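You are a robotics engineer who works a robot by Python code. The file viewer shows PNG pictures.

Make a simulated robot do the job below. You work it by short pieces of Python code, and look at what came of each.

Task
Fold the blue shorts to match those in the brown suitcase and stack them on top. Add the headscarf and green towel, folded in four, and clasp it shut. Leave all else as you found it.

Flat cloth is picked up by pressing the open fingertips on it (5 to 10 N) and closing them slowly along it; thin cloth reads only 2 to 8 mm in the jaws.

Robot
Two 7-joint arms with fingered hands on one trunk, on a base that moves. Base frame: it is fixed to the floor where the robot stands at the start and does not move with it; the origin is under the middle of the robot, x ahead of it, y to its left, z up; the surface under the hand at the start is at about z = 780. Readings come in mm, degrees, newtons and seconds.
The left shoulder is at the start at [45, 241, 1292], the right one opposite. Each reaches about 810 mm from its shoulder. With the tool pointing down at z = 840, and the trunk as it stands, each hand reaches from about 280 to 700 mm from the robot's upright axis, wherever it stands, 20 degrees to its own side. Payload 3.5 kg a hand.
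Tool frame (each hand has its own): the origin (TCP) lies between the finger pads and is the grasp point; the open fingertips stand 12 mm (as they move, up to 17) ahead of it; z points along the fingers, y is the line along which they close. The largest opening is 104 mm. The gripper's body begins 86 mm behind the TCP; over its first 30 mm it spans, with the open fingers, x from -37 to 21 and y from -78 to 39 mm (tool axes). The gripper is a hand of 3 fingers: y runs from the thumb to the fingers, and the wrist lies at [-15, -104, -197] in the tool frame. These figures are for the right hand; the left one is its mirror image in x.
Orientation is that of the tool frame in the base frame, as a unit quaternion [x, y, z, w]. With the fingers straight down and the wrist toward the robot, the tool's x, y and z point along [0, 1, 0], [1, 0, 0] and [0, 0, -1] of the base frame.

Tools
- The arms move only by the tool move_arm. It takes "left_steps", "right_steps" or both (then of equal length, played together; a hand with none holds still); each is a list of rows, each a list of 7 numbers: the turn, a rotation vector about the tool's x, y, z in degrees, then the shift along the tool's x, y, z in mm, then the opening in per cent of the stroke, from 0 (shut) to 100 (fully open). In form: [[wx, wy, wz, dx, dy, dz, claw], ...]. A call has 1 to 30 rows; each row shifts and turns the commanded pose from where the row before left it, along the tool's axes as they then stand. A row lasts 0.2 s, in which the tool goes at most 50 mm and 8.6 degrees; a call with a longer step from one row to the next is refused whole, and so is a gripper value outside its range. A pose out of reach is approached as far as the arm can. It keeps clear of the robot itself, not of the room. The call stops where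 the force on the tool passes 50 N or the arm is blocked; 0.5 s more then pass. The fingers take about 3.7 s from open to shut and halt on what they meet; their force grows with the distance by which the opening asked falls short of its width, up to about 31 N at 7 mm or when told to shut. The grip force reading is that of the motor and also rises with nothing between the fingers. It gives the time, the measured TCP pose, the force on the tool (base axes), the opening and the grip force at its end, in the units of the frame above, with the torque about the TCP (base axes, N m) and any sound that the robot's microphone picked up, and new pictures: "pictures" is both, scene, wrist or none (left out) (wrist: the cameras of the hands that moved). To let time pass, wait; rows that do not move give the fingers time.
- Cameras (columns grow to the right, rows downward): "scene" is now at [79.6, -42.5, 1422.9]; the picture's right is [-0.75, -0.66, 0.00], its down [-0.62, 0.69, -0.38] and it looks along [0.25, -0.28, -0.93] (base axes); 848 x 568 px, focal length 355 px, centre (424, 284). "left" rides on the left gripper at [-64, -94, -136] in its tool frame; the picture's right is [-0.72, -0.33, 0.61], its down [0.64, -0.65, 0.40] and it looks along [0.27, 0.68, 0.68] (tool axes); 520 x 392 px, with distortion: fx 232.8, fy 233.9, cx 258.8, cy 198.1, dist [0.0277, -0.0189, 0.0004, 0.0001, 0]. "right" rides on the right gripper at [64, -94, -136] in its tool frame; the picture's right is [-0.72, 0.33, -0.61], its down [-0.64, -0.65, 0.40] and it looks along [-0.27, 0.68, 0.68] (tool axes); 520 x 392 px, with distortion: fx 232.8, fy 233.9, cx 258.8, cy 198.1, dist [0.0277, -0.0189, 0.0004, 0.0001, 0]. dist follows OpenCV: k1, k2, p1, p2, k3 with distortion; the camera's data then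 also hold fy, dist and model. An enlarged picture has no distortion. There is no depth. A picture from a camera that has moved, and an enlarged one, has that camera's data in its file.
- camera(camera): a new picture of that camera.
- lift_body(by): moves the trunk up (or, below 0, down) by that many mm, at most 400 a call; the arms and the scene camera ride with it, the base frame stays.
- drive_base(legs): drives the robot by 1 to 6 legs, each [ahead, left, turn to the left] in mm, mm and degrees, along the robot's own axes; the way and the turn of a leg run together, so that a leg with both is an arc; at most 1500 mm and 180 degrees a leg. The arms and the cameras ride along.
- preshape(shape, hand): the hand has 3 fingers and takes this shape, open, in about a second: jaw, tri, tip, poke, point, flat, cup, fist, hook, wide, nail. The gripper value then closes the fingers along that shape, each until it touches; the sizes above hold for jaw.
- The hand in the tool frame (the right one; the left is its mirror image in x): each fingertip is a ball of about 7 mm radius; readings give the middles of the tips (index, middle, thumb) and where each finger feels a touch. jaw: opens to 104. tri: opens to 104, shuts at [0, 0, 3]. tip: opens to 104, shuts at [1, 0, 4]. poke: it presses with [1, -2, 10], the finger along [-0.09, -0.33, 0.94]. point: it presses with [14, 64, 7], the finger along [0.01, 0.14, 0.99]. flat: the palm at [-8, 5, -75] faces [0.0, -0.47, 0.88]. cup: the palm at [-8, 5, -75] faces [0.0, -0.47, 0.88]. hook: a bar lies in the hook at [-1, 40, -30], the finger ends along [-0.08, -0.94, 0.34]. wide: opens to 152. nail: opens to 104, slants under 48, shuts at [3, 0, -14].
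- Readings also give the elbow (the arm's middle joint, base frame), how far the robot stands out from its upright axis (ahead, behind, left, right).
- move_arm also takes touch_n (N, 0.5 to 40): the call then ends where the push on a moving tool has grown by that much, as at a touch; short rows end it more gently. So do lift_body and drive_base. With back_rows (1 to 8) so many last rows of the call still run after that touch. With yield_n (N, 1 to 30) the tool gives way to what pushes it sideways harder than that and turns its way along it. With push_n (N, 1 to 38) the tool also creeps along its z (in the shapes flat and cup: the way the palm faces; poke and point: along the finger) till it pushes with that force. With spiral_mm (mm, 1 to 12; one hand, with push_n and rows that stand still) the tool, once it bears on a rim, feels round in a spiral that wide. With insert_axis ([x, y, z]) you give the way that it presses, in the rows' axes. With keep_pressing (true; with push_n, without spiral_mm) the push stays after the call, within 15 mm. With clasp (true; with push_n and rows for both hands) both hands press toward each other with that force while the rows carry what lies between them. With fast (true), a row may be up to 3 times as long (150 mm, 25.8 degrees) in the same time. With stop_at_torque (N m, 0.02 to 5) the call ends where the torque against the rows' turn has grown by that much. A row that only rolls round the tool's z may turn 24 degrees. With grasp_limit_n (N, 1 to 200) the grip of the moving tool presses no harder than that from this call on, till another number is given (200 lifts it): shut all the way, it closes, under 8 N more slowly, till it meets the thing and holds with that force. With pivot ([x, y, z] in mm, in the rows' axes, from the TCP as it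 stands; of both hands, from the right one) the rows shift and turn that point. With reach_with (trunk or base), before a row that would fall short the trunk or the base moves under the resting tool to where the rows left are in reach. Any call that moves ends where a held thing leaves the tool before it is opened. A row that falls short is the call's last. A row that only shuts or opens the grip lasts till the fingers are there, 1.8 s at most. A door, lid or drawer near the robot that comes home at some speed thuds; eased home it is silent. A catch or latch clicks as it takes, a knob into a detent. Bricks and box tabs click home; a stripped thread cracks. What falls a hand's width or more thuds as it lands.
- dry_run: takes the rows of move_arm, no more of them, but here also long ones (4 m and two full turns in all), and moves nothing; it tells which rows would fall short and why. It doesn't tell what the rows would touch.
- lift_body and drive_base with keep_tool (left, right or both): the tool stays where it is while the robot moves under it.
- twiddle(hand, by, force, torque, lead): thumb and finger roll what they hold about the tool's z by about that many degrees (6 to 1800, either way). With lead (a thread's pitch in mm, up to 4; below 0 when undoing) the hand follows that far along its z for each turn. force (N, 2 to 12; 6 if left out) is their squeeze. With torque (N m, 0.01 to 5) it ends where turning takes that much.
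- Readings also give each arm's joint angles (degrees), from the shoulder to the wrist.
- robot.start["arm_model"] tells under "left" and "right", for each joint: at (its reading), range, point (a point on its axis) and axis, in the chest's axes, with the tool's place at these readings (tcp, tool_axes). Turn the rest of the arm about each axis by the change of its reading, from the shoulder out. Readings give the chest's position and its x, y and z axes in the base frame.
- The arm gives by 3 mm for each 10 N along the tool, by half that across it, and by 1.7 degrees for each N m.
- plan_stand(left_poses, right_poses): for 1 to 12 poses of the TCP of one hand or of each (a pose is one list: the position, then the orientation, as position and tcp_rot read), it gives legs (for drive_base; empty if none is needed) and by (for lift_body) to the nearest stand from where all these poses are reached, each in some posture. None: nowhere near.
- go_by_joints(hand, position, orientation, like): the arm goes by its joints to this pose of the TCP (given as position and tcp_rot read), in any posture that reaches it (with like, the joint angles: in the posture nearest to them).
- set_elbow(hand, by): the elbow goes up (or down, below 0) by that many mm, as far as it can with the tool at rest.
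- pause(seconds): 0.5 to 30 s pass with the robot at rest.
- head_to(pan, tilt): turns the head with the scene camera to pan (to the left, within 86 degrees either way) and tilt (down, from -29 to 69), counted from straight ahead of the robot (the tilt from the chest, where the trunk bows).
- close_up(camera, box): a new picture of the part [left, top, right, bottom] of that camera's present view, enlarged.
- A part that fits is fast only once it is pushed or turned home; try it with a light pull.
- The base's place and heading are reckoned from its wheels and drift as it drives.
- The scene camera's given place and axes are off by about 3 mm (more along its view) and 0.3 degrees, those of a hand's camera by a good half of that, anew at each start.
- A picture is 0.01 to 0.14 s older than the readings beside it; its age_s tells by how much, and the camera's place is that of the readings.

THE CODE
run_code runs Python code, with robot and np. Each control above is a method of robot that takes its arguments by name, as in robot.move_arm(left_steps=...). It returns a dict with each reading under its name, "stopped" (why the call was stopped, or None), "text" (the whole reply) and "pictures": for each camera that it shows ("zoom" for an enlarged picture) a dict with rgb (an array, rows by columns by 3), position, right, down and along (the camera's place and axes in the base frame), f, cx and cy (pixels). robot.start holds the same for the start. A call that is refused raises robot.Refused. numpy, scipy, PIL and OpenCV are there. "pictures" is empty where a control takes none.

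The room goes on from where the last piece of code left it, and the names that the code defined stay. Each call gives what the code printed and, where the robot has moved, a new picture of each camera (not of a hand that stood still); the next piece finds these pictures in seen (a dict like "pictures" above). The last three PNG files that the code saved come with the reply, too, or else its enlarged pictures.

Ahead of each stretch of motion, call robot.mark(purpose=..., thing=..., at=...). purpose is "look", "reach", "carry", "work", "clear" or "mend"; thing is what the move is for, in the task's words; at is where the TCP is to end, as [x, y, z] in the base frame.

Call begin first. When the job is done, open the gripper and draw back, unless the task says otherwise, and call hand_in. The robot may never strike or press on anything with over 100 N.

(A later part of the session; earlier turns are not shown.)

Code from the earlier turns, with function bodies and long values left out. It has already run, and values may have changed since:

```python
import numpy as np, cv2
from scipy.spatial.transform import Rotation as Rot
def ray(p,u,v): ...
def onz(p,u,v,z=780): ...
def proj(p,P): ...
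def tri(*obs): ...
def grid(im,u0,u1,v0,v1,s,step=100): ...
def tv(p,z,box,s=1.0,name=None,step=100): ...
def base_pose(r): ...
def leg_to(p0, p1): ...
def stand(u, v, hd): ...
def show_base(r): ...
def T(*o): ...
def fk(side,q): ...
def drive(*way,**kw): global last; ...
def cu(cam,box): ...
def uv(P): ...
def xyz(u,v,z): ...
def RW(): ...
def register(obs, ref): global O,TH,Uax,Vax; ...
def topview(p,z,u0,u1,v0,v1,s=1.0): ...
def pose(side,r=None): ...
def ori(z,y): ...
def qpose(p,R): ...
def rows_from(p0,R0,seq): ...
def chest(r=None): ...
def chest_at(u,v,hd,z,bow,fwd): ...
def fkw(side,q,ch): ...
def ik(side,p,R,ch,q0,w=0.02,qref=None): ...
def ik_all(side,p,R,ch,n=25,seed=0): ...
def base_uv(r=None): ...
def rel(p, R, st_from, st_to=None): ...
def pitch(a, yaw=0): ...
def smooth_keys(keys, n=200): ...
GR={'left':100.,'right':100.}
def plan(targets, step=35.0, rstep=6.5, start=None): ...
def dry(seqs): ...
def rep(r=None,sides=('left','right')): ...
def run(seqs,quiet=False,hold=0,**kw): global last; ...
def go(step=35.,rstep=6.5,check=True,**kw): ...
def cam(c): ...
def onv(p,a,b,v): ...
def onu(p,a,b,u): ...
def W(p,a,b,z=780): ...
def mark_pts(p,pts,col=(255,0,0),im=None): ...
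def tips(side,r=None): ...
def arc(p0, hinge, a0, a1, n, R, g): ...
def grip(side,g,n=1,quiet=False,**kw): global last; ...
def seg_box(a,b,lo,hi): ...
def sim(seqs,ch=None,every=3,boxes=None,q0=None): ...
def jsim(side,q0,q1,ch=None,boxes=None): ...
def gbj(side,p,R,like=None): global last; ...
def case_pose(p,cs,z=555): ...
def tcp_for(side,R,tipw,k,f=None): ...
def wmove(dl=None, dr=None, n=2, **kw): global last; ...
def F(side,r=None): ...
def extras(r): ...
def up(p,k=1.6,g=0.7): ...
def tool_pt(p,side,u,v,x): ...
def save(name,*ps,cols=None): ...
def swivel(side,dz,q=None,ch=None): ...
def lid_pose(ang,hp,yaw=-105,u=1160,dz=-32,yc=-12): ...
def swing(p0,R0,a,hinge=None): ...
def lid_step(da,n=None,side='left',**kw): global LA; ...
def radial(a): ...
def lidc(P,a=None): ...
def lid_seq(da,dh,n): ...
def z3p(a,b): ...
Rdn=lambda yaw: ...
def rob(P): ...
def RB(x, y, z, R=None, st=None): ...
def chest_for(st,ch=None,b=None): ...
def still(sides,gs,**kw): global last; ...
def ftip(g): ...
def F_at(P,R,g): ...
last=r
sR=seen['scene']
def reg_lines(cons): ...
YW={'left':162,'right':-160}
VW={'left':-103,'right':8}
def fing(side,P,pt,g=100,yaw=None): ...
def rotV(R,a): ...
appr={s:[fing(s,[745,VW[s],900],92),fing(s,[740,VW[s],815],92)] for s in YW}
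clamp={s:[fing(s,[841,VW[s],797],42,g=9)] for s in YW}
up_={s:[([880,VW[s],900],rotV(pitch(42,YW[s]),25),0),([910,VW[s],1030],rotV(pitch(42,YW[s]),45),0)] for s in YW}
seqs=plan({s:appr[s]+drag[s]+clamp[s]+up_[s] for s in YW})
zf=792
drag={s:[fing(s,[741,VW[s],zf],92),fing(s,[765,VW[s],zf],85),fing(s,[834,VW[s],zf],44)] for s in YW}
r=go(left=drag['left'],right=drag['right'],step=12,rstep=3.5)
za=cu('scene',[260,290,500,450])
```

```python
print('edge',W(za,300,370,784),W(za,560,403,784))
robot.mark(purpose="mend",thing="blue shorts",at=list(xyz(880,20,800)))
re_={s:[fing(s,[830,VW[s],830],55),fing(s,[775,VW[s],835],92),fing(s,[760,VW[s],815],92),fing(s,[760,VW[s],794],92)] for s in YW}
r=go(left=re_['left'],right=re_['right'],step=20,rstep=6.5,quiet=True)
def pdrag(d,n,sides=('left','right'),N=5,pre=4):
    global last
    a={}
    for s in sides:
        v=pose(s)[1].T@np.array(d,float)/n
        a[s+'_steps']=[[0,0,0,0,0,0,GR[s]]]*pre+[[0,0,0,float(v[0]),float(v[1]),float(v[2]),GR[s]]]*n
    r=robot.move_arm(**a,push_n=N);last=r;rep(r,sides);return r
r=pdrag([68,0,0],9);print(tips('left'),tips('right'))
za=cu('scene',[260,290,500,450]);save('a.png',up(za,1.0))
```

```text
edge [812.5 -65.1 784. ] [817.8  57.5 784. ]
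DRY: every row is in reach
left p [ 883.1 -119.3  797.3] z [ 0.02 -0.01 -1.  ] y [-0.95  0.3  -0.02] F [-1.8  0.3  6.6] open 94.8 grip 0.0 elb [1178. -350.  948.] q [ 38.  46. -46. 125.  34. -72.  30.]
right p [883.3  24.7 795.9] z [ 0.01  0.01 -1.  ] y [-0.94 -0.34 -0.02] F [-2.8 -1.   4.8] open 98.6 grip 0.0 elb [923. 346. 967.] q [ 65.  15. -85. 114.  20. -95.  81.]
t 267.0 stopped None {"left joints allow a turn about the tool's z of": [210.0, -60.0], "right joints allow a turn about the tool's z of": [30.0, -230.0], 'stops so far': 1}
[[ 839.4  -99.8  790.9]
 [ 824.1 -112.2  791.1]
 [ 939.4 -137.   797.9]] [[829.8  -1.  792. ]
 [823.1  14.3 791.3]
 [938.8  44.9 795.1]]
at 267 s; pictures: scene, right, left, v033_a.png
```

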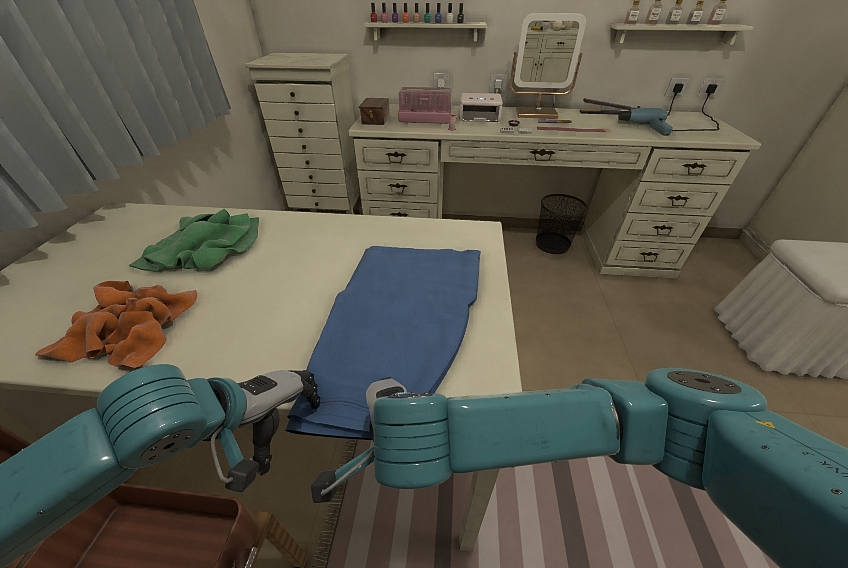

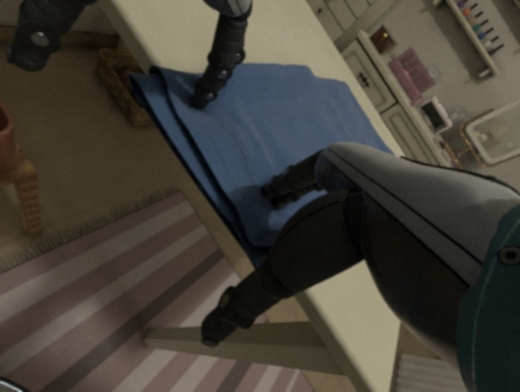

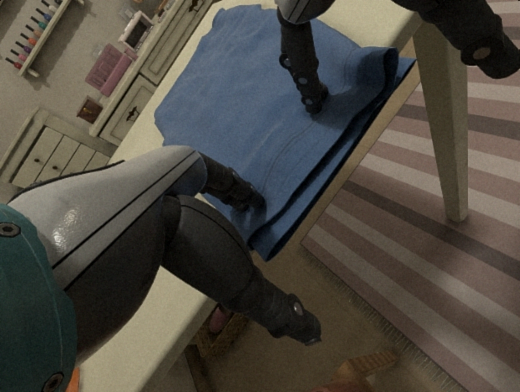

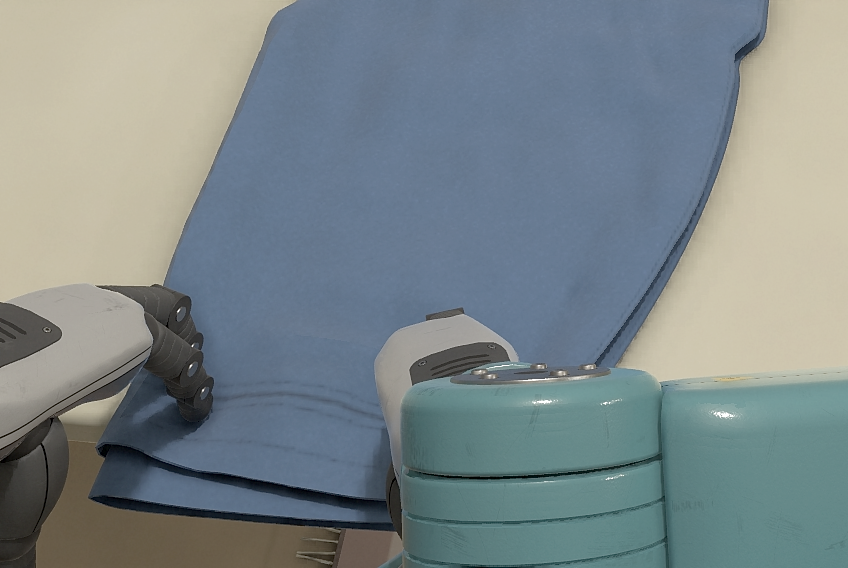

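```python
print('edge',W(za,200,512,780),W(za,380,528,780),W(za,200,470,792))
robot.mark(purpose="reach",thing="blue shorts",at=list(xyz(850,10,790)))
a_={s:[fing(s,[830,VW[s],810],90),fing(s,[838,VW[s],810],42)] for s in YW}
r=go(left=a_['left'],right=a_['right'],step=20,rstep=6.5,quiet=True)
seqs={s:[fing(s,[838+6*t,VW[s],810-13*t],42,g=100-92*t) for t in np.linspace(0,1,19)[1:]] for s in YW}
for s in YW: seqs[s]+=[(seqs[s][-1][0],seqs[s][-1][1],0)]
r=run(seqs,hold=2);print(tips('left'),tips('right'))
za=cu('scene',[270,340,450,460]);zl=cu('left',[190,130,390,290]);zr=cu('right',[130,130,330,290]);save('a.png',up(za,1.0),up(zl,1.2),up(zr,1.2),cols=2)
```

```text
edge [881.5 -91.  780. ] [881.  -12.6 780. ] [868.9 -92.7 792. ]
DRY: every row is in reach
left p [ 856.  -104.3  792.4] z [-0.71  0.23 -0.67] y [-0.64  0.21  0.74] F [ 1.8 -0.8  2.2] open 4.1 grip 30.5 elb [1320. -275.  880.] q [ -3.  32. -23. 115. -17.  -5.  40.]
right p [854.    8.3 792.2] z [-0.7  -0.26 -0.67] y [-0.63 -0.23  0.75] F [-1.6 -0.3  4.3] open 4.1 grip 30.7 elb [951. 343. 932.] q [  59.   13. -111.  104.  -43.  -95.  104.]
t 274.9 stopped None {'left_mean force': [1.42, -1.16, 1.47], 'right_mean force': [-1.98, 0.21, 3.68], "left joints allow a turn about the tool's z of": [270.0, -40.0], "right joints allow a turn about the tool's z of": [90.0, -140.0], 'stops so far': 1}
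[[ 848.4  -94.8  797.3]
 [ 845.6 -113.7  795.3]
 [ 859.9 -104.4  787. ]] [[848.6  -0.3 795.3]
 [844.2  14.1 795.4]
 [859.    9.5 784.3]]
at 275 s; pictures: scene, right, left, v034_a.png
```

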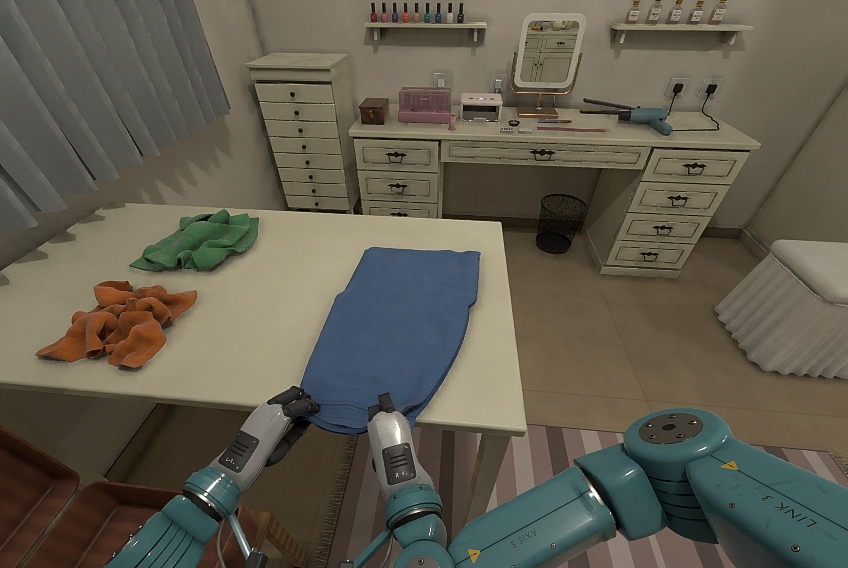

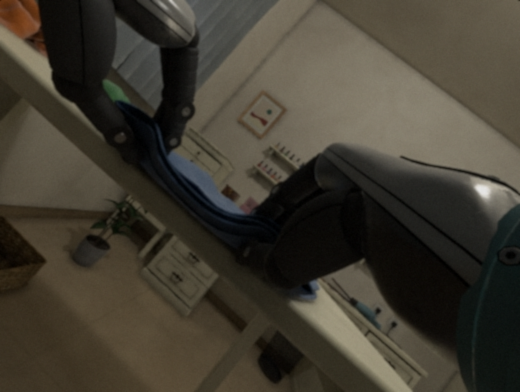

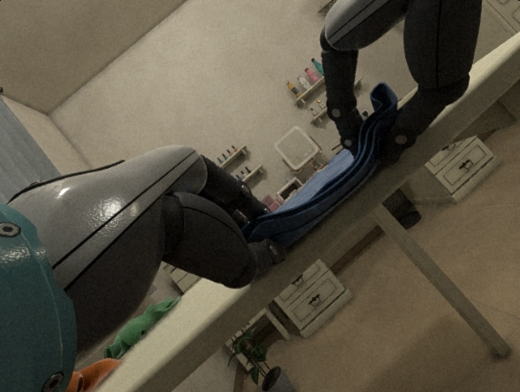

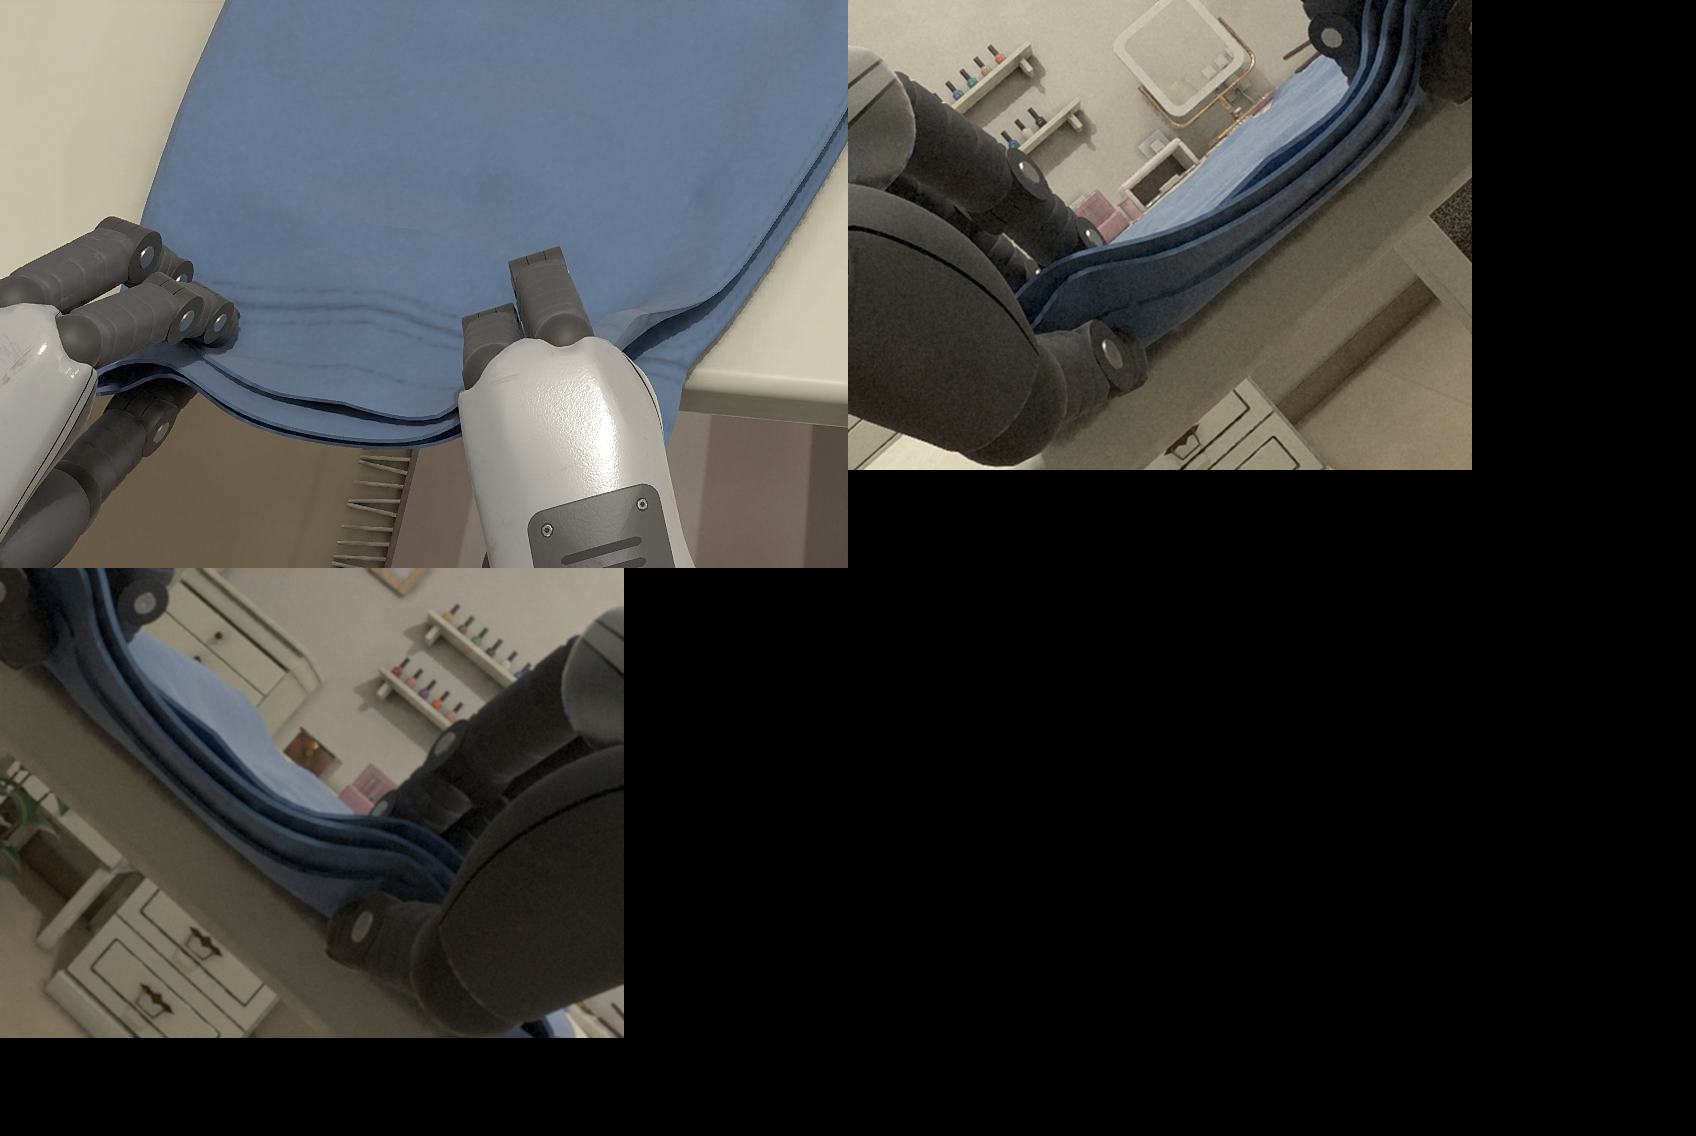

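```python
robot.mark(purpose="work",thing="blue shorts",at=list(xyz(620,8,822)))
RC={s:pose(s)[1] for s in YW};VH={s:pose(s)[0][1] for s in YW}
def both(lst,**kw):
    return go(left=[([u,VH['left'],z],rotV(RC['left'],a),0) for u,z,a in lst],right=[([u,VH['right'],z],rotV(RC['right'],a),0) for u,z,a in lst],**kw)
r=both([(868,815,2),(915,880,15),(925,950,28),(915,1010,38)],step=18)
sR=seen['scene'] if False else cam('scene')
save('a.png',up(tv(sR,790,(400,900,-200,260),1.4,step=50),1.0))
```

```text
DRY: left hand would fall short: row 7, 8, 9, 10, 11, 12, 13, 14 (row 7: joint 4 at its end (1 is at the shoulder); short by 14.0 mm and 2.0 degrees; the last pose is in reach with the trunk moved by 50.0 mm; with reach_with the robot looks for a place from which the rows are in reach) right hand would fall short: row 4, 5, 6, 7, 8, 9, 10, 11, 12, 13, 14 (row 4: the arm would meet the robot's body; short by 8.0 mm and 1.0 degrees; another posture of the arm reaches the last pose; with reach_with the robot looks for a place from which the rows are in reach)
Traceback (most recent call last):
  File "code88", line 6, in <module>
    r=both([(868,815,2),(915,880,15),(925,950,28),(915,1010,38)],step=18)
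  File "code88", line 5, in both
    return go(left=[([u,VH['left'],z],rotV(RC['left'],a),0) for u,z,a in lst],right=[([u,VH['right'],z],rotV(RC['right'],a),0) for u,z,a in lst],**kw)
  File "code18", line 63, in go
    if check and not dry(seqs): raise RuntimeError('would fall short')
                                ^^^^^^^^^^^^^^^^^^^^^^^^^^^^^^^^^^^^^^
RuntimeError: would fall short
at 275 s; pictures: scene
```

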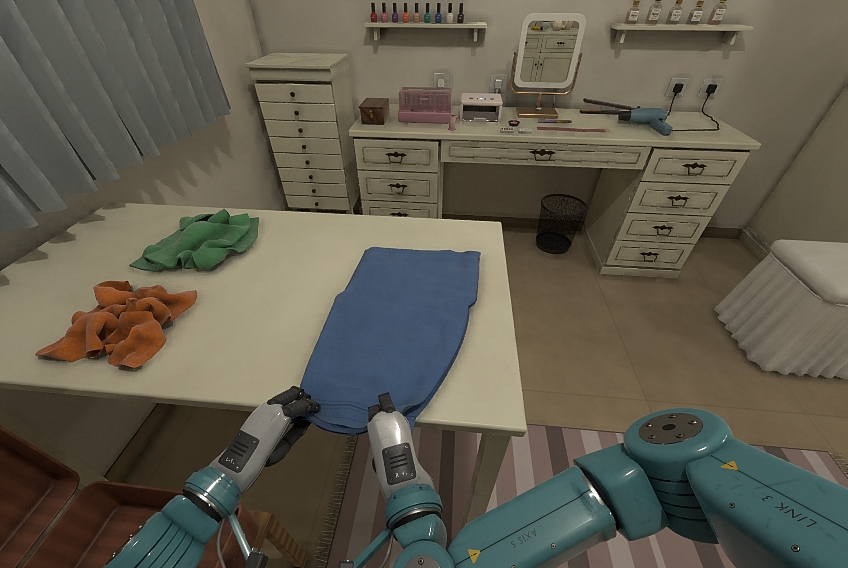

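```python
r=both([(858,820,5),(872,895,25),(890,1015,44)],step=18)
sR=cam('scene')
save('a.png',up(tv(sR,790,(400,900,-200,260),1.4,step=50),1.0))
```

```text
DRY: every row is in reach
left p [ 889.5 -103.7 1014.7] z [-0.04  0.23 -0.97] y [-0.97  0.2   0.09] F [ 0.5  0.8 -1.4] open 0.9 grip 30.5 elb [1119. -376. 1031.] q [ 63.  48. -33. 135.  66. -89.  48.]
right p [ 889.4    8.6 1013.2] z [-0.04 -0.25 -0.97] y [-0.97 -0.22  0.1 ] F [-0.5 -0.9 -2.9] open 1.7 grip 31.1 elb [ 877.  320. 1071.] q [  85.   11.  -66.  128.   42. -112.   95.]
t 278.1 stopped None {"left joints allow a turn about the tool's z of": [220.0, -120.0], "right joints allow a turn about the tool's z of": [70.0, -260.0], 'stops so far': 1}
at 278 s; pictures: scene, right, left, v035_a.png
```

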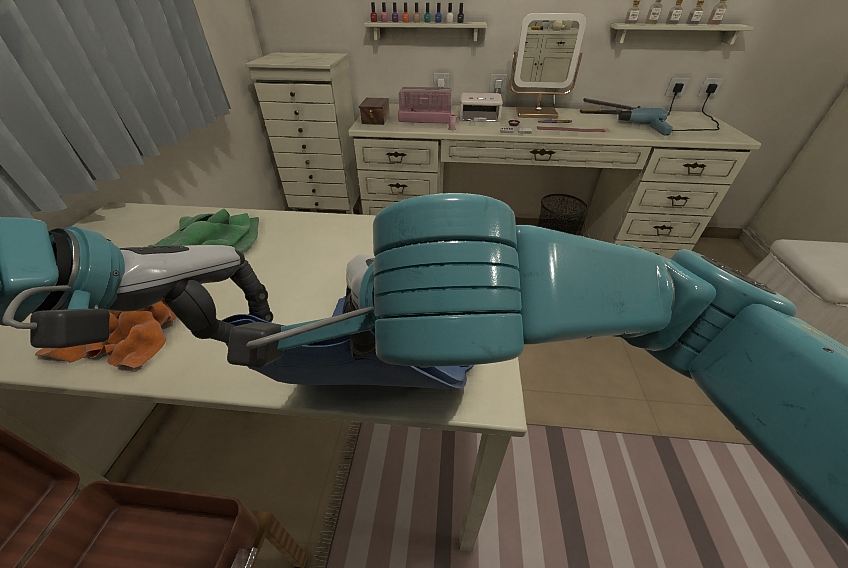

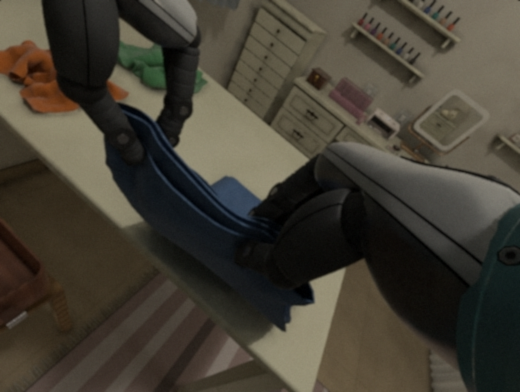

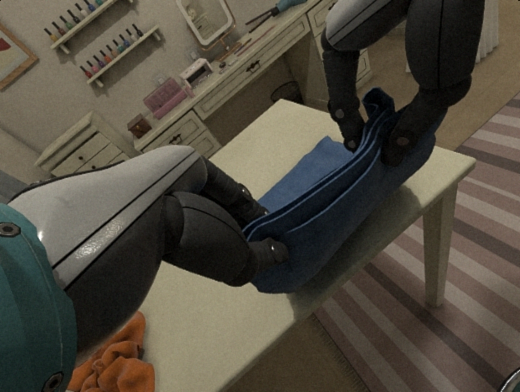

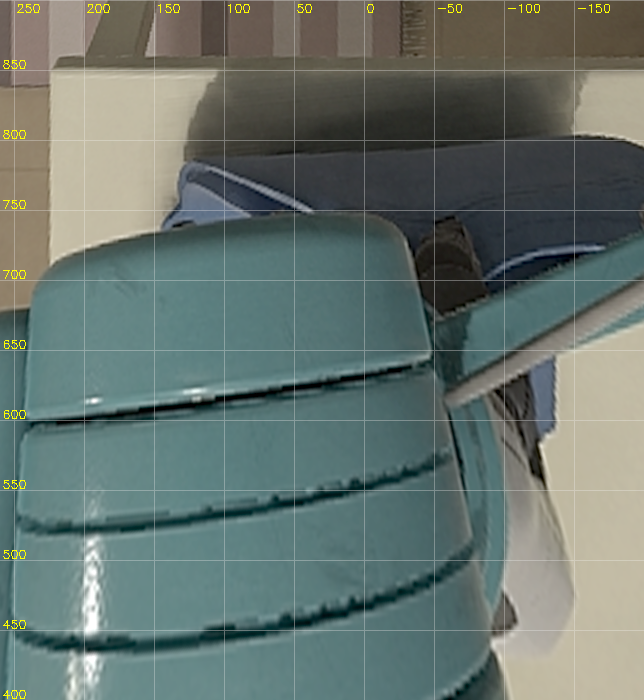

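```python
zl=cu('left',[250,110,370,200]);zr=cu('right',[180,150,280,225]);save('a.png',up(zl,1.2),up(zr,1.2))
print(W(seen['left'],326,136,790),W(seen['left'],290,168,790),W(seen['right'],226,176,792),W(seen['right'],252,192,792))
print('table corner check',W(seen['left'],282,99),W(seen['left'],476,160))
```

```text
[573.8 151.1 790. ] [576.8  32.9 790. ] [ 602.2 -125.5  792. ] [585.4 -56.3 792. ]
table corner check [255.5 225.5 780. ] [846.2 221.9 780. ]
at 278 s; pictures: v036_a.png
```

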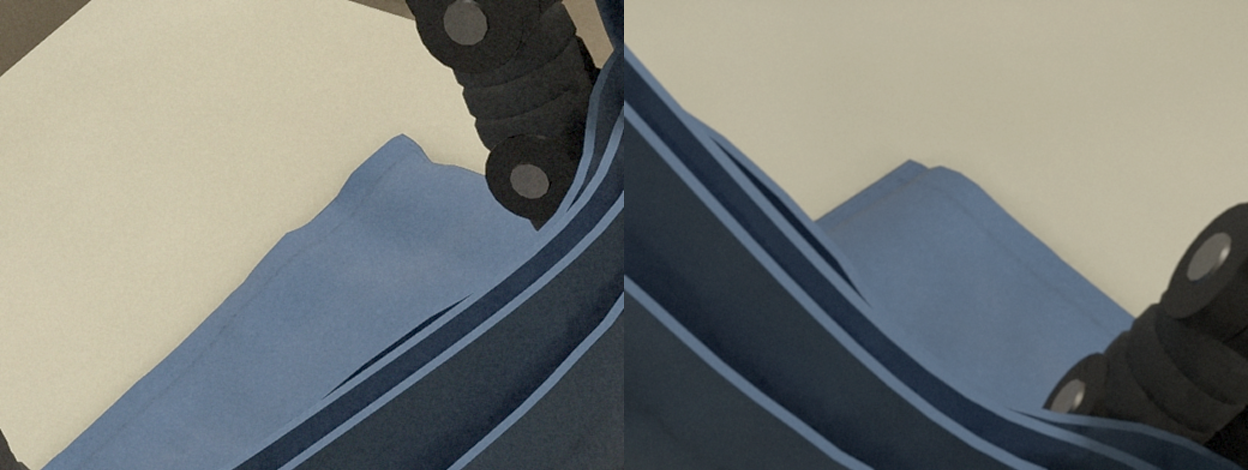

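```python
r=both([(850,978,46)],step=18,quiet=True)
b=base_uv();r=drive((b[0]-130,b[1]-10,b[2]))
Rz=lambda a:Rot.from_euler('z',a,degrees=True).as_matrix()
def lay(u,dv,z,a,rot):
    c=np.array([u,-47+dv,z]);return {s:(c+Rz(rot)@[0,VH[s]+47,0],Rz(rot)@rotV(RC[s],a),0) for s in YW}
ks=[lay(670,-18,935,50,3),lay(615,-25,880,55,4)]
r=go(left=[k['left'] for k in ks],right=[k['right'] for k in ks],step=16)
za=cu('scene',[250,250,560,458]);save('a.png',up(za,1.0),up(tv(cam('scene'),795,(450,900,-250,260),1.25,step=50),1.0))
```

```text
DRY: every row is in reach
base uv [1172.7  111.4] hd 190.6 stopped None
DRY: every row is in reach
left p [ 619.3 -128.5  880.2] z [ 0.13  0.24 -0.96] y [-0.99  0.14 -0.09] F [ 0.5  1.3 -0.8] open 0.6 grip 31.1 elb [ 937. -321.  993.] q [ 63.  32. -45.  92.  56. -76.  28.]
right p [611.6 -16.7 881.1] z [ 0.16 -0.25 -0.96] y [-0.95 -0.29 -0.09] F [ 0.1 -0.6 -1.1] open 1.7 grip 30.7 elb [ 758.  341. 1035.] q [ 78.  17. -72.  90.  46. -72.  69.]
t 284.0 stopped None {"left joints allow a turn about the tool's z of": [80.0, -120.0], "right joints allow a turn about the tool's z of": [90.0, -100.0], 'stops so far': 1}
at 284 s; pictures: scene, right, left, v037_a.png
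```

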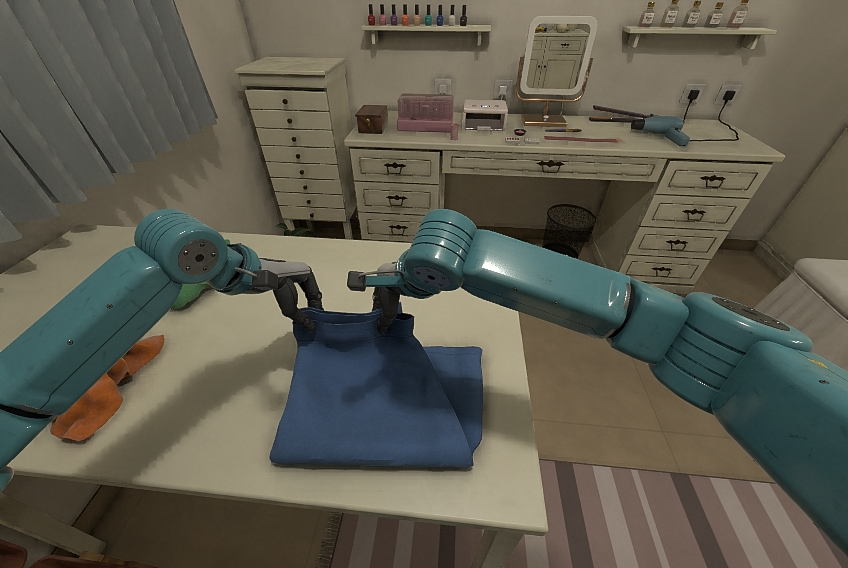

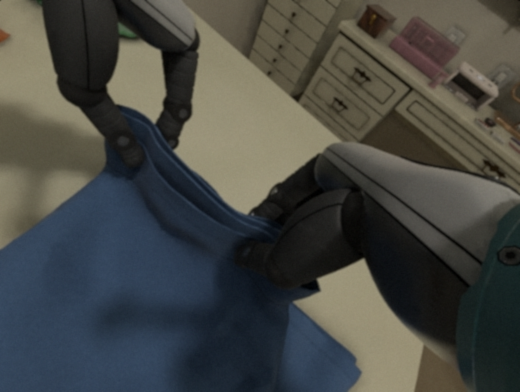

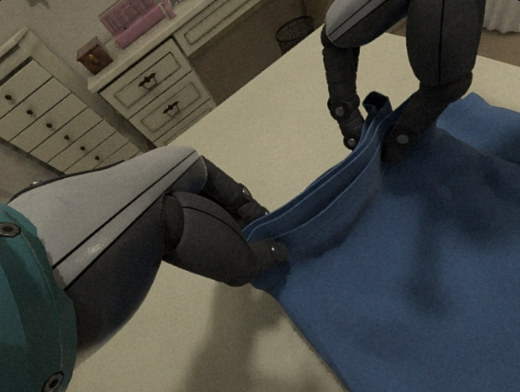

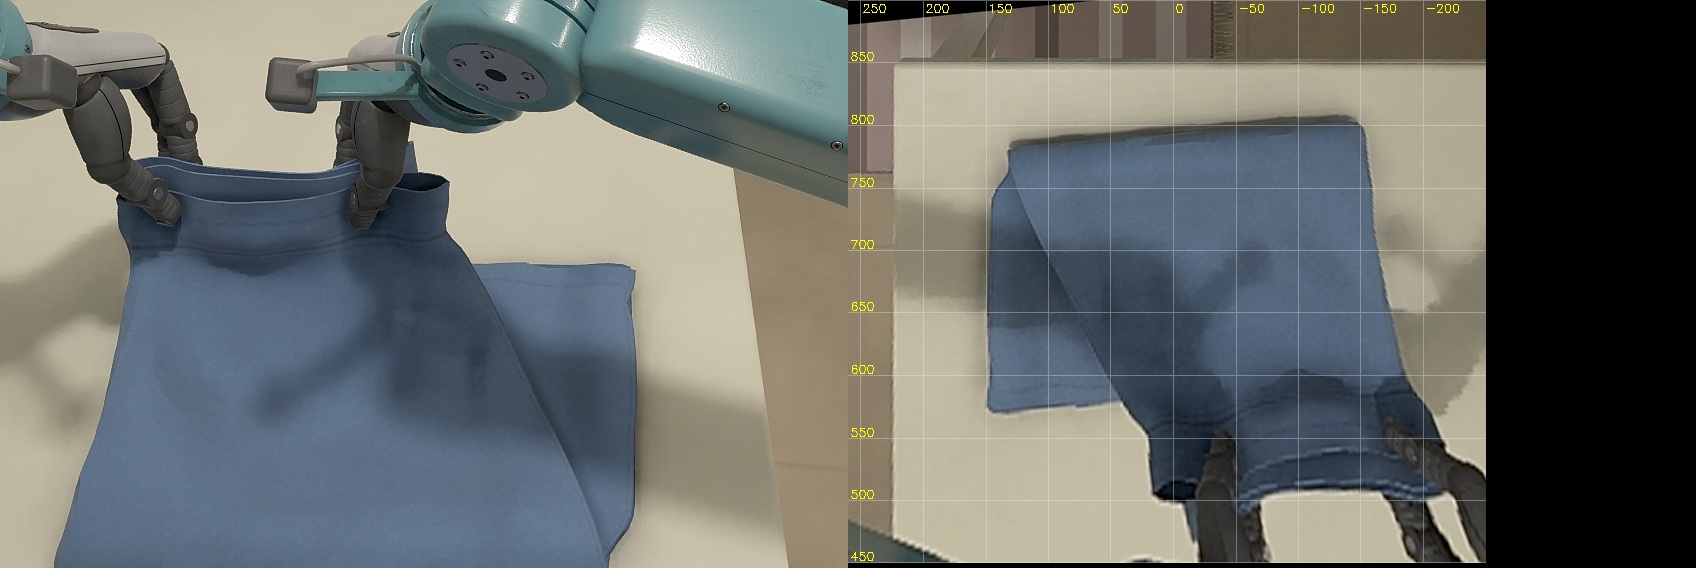

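```python
ks=[lay(585,-27,842,58,4.5),lay(570,-28,814,60,4.5)]
r=go(left=[k['left'] for k in ks],right=[k['right'] for k in ks],step=12,quiet=True)
robot.mark(purpose="clear",thing="blue shorts",at=list(xyz(520,-20,870)))
k1=lay(558,-29,815,60,4.5);k2=lay(545,-30,816,60,4.5);k3=lay(505,-33,817,60,4.5);k4=lay(500,-33,880,58,4.5)
seqs=plan({s:[(k1[s][0],k1[s][1],20),(k2[s][0],k2[s][1],42)] for s in YW},step=3)
r=run(seqs,quiet=True)
r=go(left=[(*k3['left'][:2],42),(*k4['left'][:2],42)],right=[(*k3['right'][:2],42),(*k4['right'][:2],42)],step=14)
za=cu('scene',[250,280,560,488]);save('a.png',up(za,1.0),up(tv(cam('scene'),795,(450,900,-250,260),1.25,step=50),1.0))
```

```text
DRY: every row is in reach
DRY: every row is in reach
left p [ 504.4 -137.8  880.3] z [ 0.17  0.24 -0.95] y [-0.98  0.12 -0.15] F [-0.1  0.5 -1.1] open 40.9 grip 0.0 elb [ 851. -226. 1062.] q [ 81.  10. -45.  38.  59. -69.   4.]
right p [495.7 -24.  880.5] z [ 0.21 -0.24 -0.95] y [-0.95 -0.3  -0.13] F [-1.1 -0.8 -1.6] open 41.8 grip 0.1 elb [ 754.  260. 1078.] q [ 87.   2. -71.  42.  63. -59.  39.]
t 290.5 stopped None {"left joints allow a turn about the tool's z of": [10.0, -50.0], "right joints allow a turn about the tool's z of": [30.0, -30.0], 'stops so far': 1}
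at 290 s; pictures: scene, right, left, v038_a.png
```

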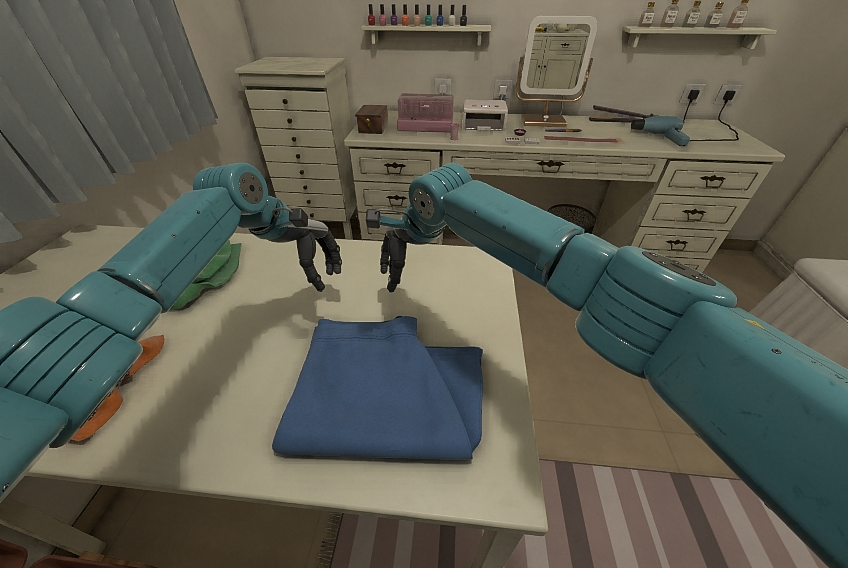

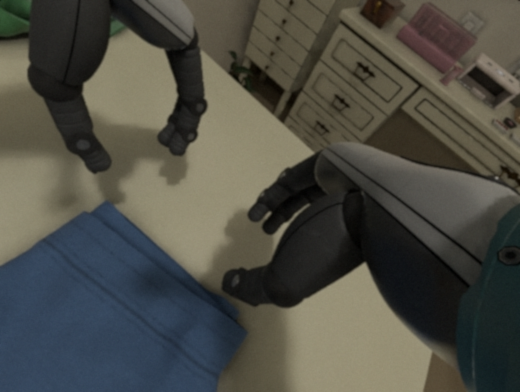

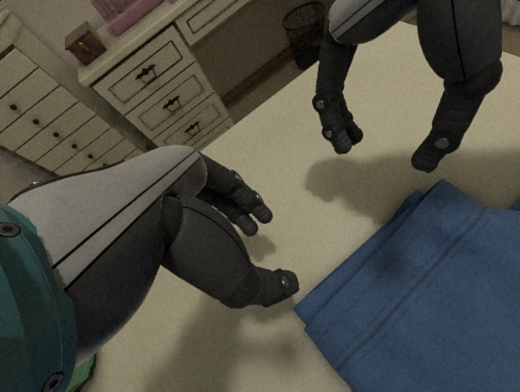

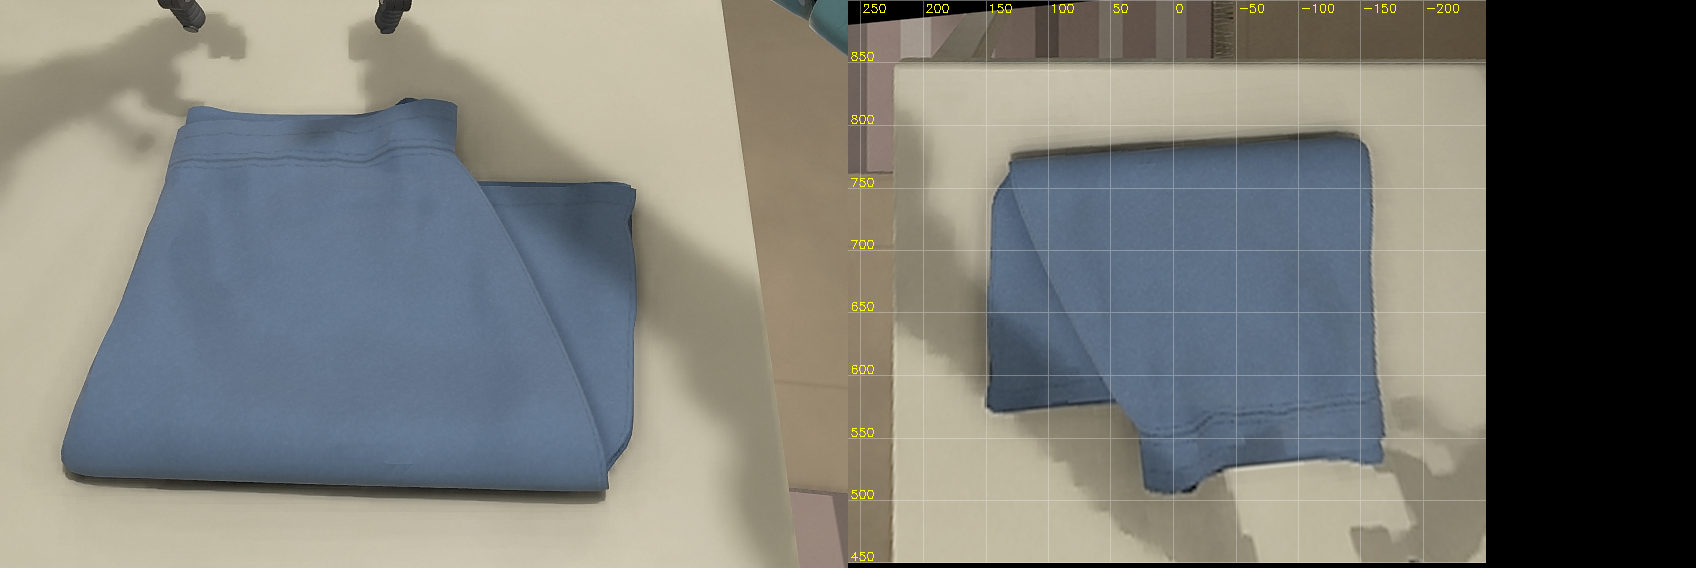

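```python
robot.mark(purpose="reach",thing="folded blue shorts",at=list(xyz(780,80,803)))
b=base_uv();r=drive((b[0]+135,b[1]+5,b[2]-3))
YW={'left':172,'right':-168};VW={'left':-105,'right':78};U0={'left':722,'right':708}
ap={s:[fing(s,[U0[s]-15,VW[s],860],92),fing(s,[U0[s],VW[s],822],92),fing(s,[U0[s],VW[s],800],92)] for s in YW}
r=go(left=ap['left'],right=ap['right'],step=22,quiet=True)
r=still(('left','right'),[100]*5,push_n=5);rep(r);print(tips('left'),tips('right'))
```

```text
base uv [1300.9  114.8] hd 187.6 stopped None
DRY: every row is in reach
left p [ 781.1 -110.4  800.4] z [ 0.03 -0.01 -1.  ] y [-0.99  0.14 -0.03] F [ 0.4 -0.5  3.5] open 94.0 grip 0.1 elb [1090. -316.  963.] q [ 53.  36. -54. 104.  34. -72.  38.]
right p [765.4  87.6 801.1] z [ 0.03  0.01 -1.  ] y [-0.98 -0.21 -0.03] F [ 0.4 -1.   3.6] open 102.9 grip 0.0 elb [ 916.  395. 1023.] q [ 76.  22. -86.  98.  33. -78.  76.]
t 296.7 stopped None {'left_mean force': [0.28, 0.1, 1.83], 'right_mean force': [0.13, -0.75, 2.13], "left joints allow a turn about the tool's z of": [120.0, -70.0], "right joints allow a turn about the tool's z of": [110.0, -130.0], 'stops so far': 1}
[[ 723.8  -96.6  796.9]
 [ 721.2 -113.1  796.5]
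 [ 839.4 -119.   801.2]] [[712.5  70.4 796. ]
 [705.5  86.3 796.2]
 [823.5 100.  800.3]]
at 297 s; pictures: scene, right, left
```

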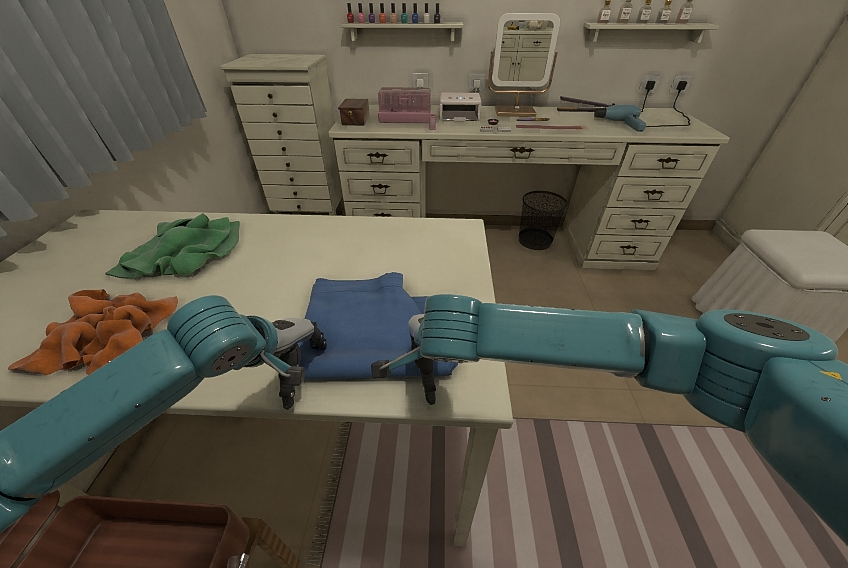

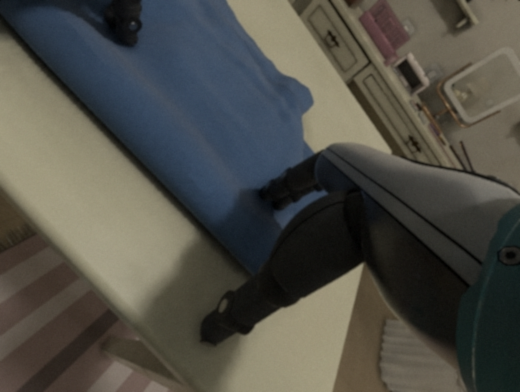

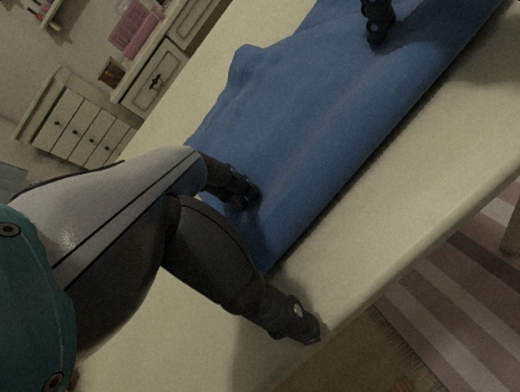

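```python
sR=seen['scene'];print('table edge',W(sR,200,409,777),W(sR,500,422,777),W(seen['left'],400,280,777),W(seen['right'],80,262,777),'spine',W(sR,320,380,790),W(sR,400,378,790))
robot.mark(purpose="carry",thing="folded blue shorts",at=list(xyz(875,88,801)))
def pdrag2(ds,n,N=5,pre=2):
    global last
    a={}
    for s,d in ds.items():
        v=pose(s)[1].T@np.array(d,float)/n
        a[s+'_steps']=[[0,0,0,0,0,0,GR[s]]]*pre+[[0,0,0,float(v[0]),float(v[1]),float(v[2]),GR[s]]]*n
    r=robot.move_arm(**a,push_n=N);last=r;rep(r,tuple(ds));return r
r=pdrag2({'left':[92,0,0],'right':[107,0,0]},13);print(tips('left'),tips('right'))
za=cu('scene',[250,280,560,488]);save('a.png',up(za,1.0))
```

```text
table edge [ 842.8 -274.8  777. ] [843.9 207.6 777. ] [847.6 -64.  777. ] [840.8  25.2 777. ] spine [788.8 -90.5 790. ] [778.9  44.4 790. ]
left p [ 871.8 -110.   800.9] z [ 0.02 -0.   -1.  ] y [-0.99  0.14 -0.03] F [-1.8  0.2  3.9] open 94.0 grip 0.0 elb [1146. -351.  959.] q [ 42.  46. -52. 125.  28. -77.  47.]
right p [870.2  88.  800.5] z [ 0.02  0.01 -1.  ] y [-0.98 -0.21 -0.02] F [-2.2 -1.2  3.8] open 100.9 grip 0.0 elb [931. 401. 995.] q [ 70.  23. -89. 119.  25. -93.  88.]
t 300.6 stopped None {"left joints allow a turn about the tool's z of": [220.0, -50.0], "right joints allow a turn about the tool's z of": [90.0, -240.0], 'stops so far': 1}
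[[ 825.8  -97.8  794.3]
 [ 810.8 -112.2  795.7]
 [ 930.2 -118.6  801.5]] [[823.   72.3 794.7]
 [810.3  86.7 795.9]
 [928.3 100.4 799.3]]
at 301 s; pictures: scene, right, left, v039_a.png
```

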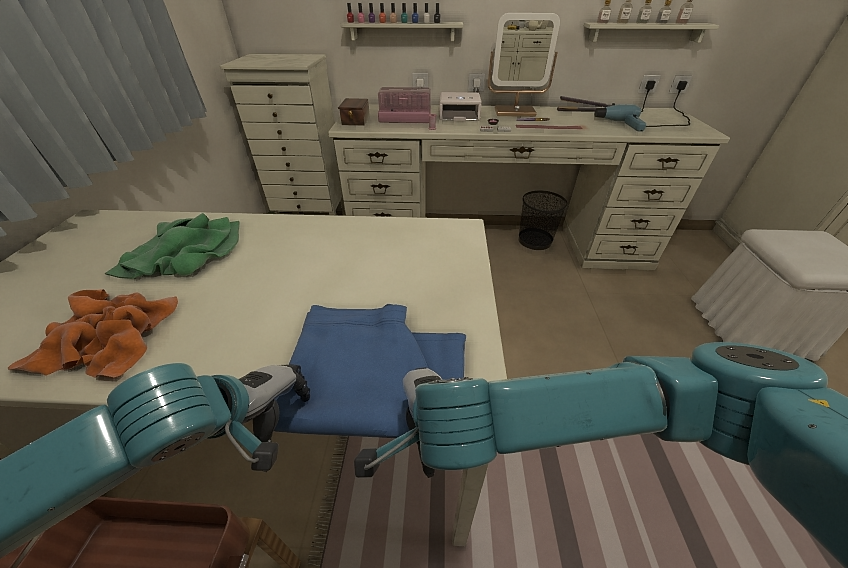

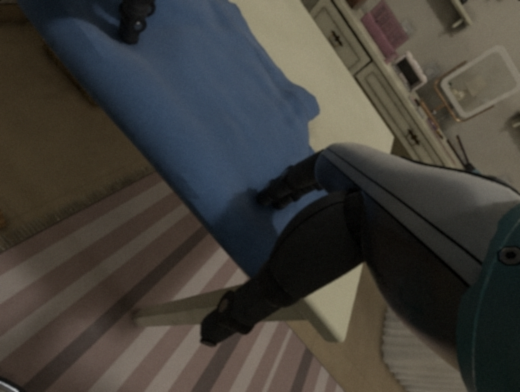

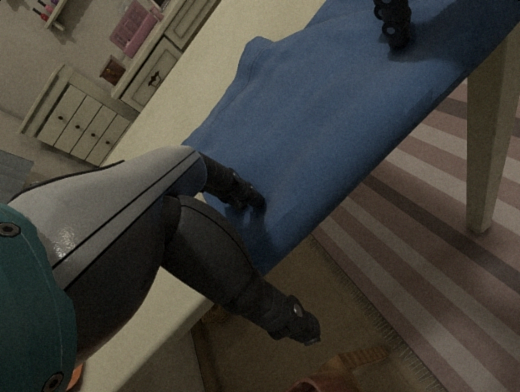

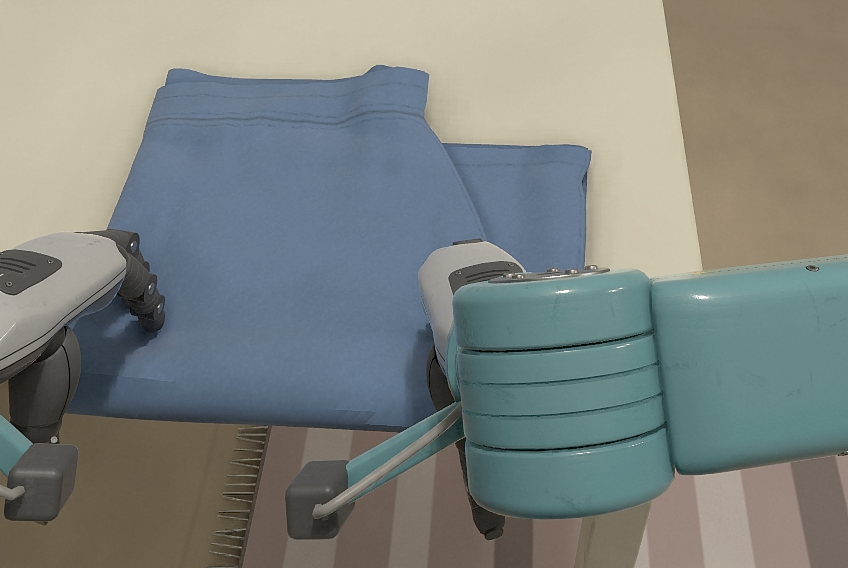

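```python
print('spine',W(za,100,416,790),W(za,400,430,790),'hem',W(za,590,150,792),'waist',W(za,168,70,800),W(za,428,72,805))
robot.mark(purpose="reach",thing="folded blue shorts",at=list(xyz(853,88,795)))
VW={'left':-108,'right':88}
a_={s:[fing(s,[820,VW[s],825],90),fing(s,[836,VW[s],828],42)] for s in YW}
r=go(left=a_['left'],right=a_['right'],step=20,rstep=6.5,quiet=True)
seqs={s:[fing(s,[836+8*t,VW[s],828-28*t],42,g=100-90*t) for t in np.linspace(0,1,19)[1:]] for s in YW}
for s in YW: seqs[s]+=[(seqs[s][-1][0],seqs[s][-1][1],0)]
r=run(seqs,hold=2);print(tips('left'),tips('right'))
zl=cu('left',[190,0,520,290]);zr=cu('right',[0,0,330,290]);save('a.png',up(zl,1.4),up(zr,1.4))
```

```text
spine [ 881.1 -116.6  790. ] [881.7  48.5 790. ] hem [679.5 160.2 792. ] waist [ 621.9 -151.1  800. ] [620.7  43.  805. ]
DRY: every row is in reach
left p [ 855.  -105.9  795. ] z [-0.74  0.11 -0.66] y [-0.66  0.09  0.75] F [1.6 0.6 4.3] open 5.8 grip 31.4 elb [1288. -315.  901.] q [  2.  41. -38. 118. -65. -31.  94.]
right p [854.3  87.6 796.3] z [-0.73 -0.16 -0.67] y [-0.65 -0.13  0.75] F [-2.3 -0.2  4.7] open 5.5 grip 31.0 elb [986. 405. 926.] q [  54.   22. -108.  112.  -48.  -97.  102.]
t 308.8 stopped None {'left_mean force': [0.92, -0.79, 3.79], 'right_mean force': [-2.29, 0.73, 3.85], "left joints allow a turn about the tool's z of": [110.0, -80.0], "right joints allow a turn about the tool's z of": [100.0, -310.0], 'stops so far': 1}
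[[ 846.1  -99.7  800.4]
 [ 845.4 -116.9  800.1]
 [ 859.2 -105.1  787.1]] [[846.4  81.  800.1]
 [843.   96.1 800.4]
 [859.5  87.9 787.2]]
at 309 s; pictures: scene, right, left, v040_a.png
```

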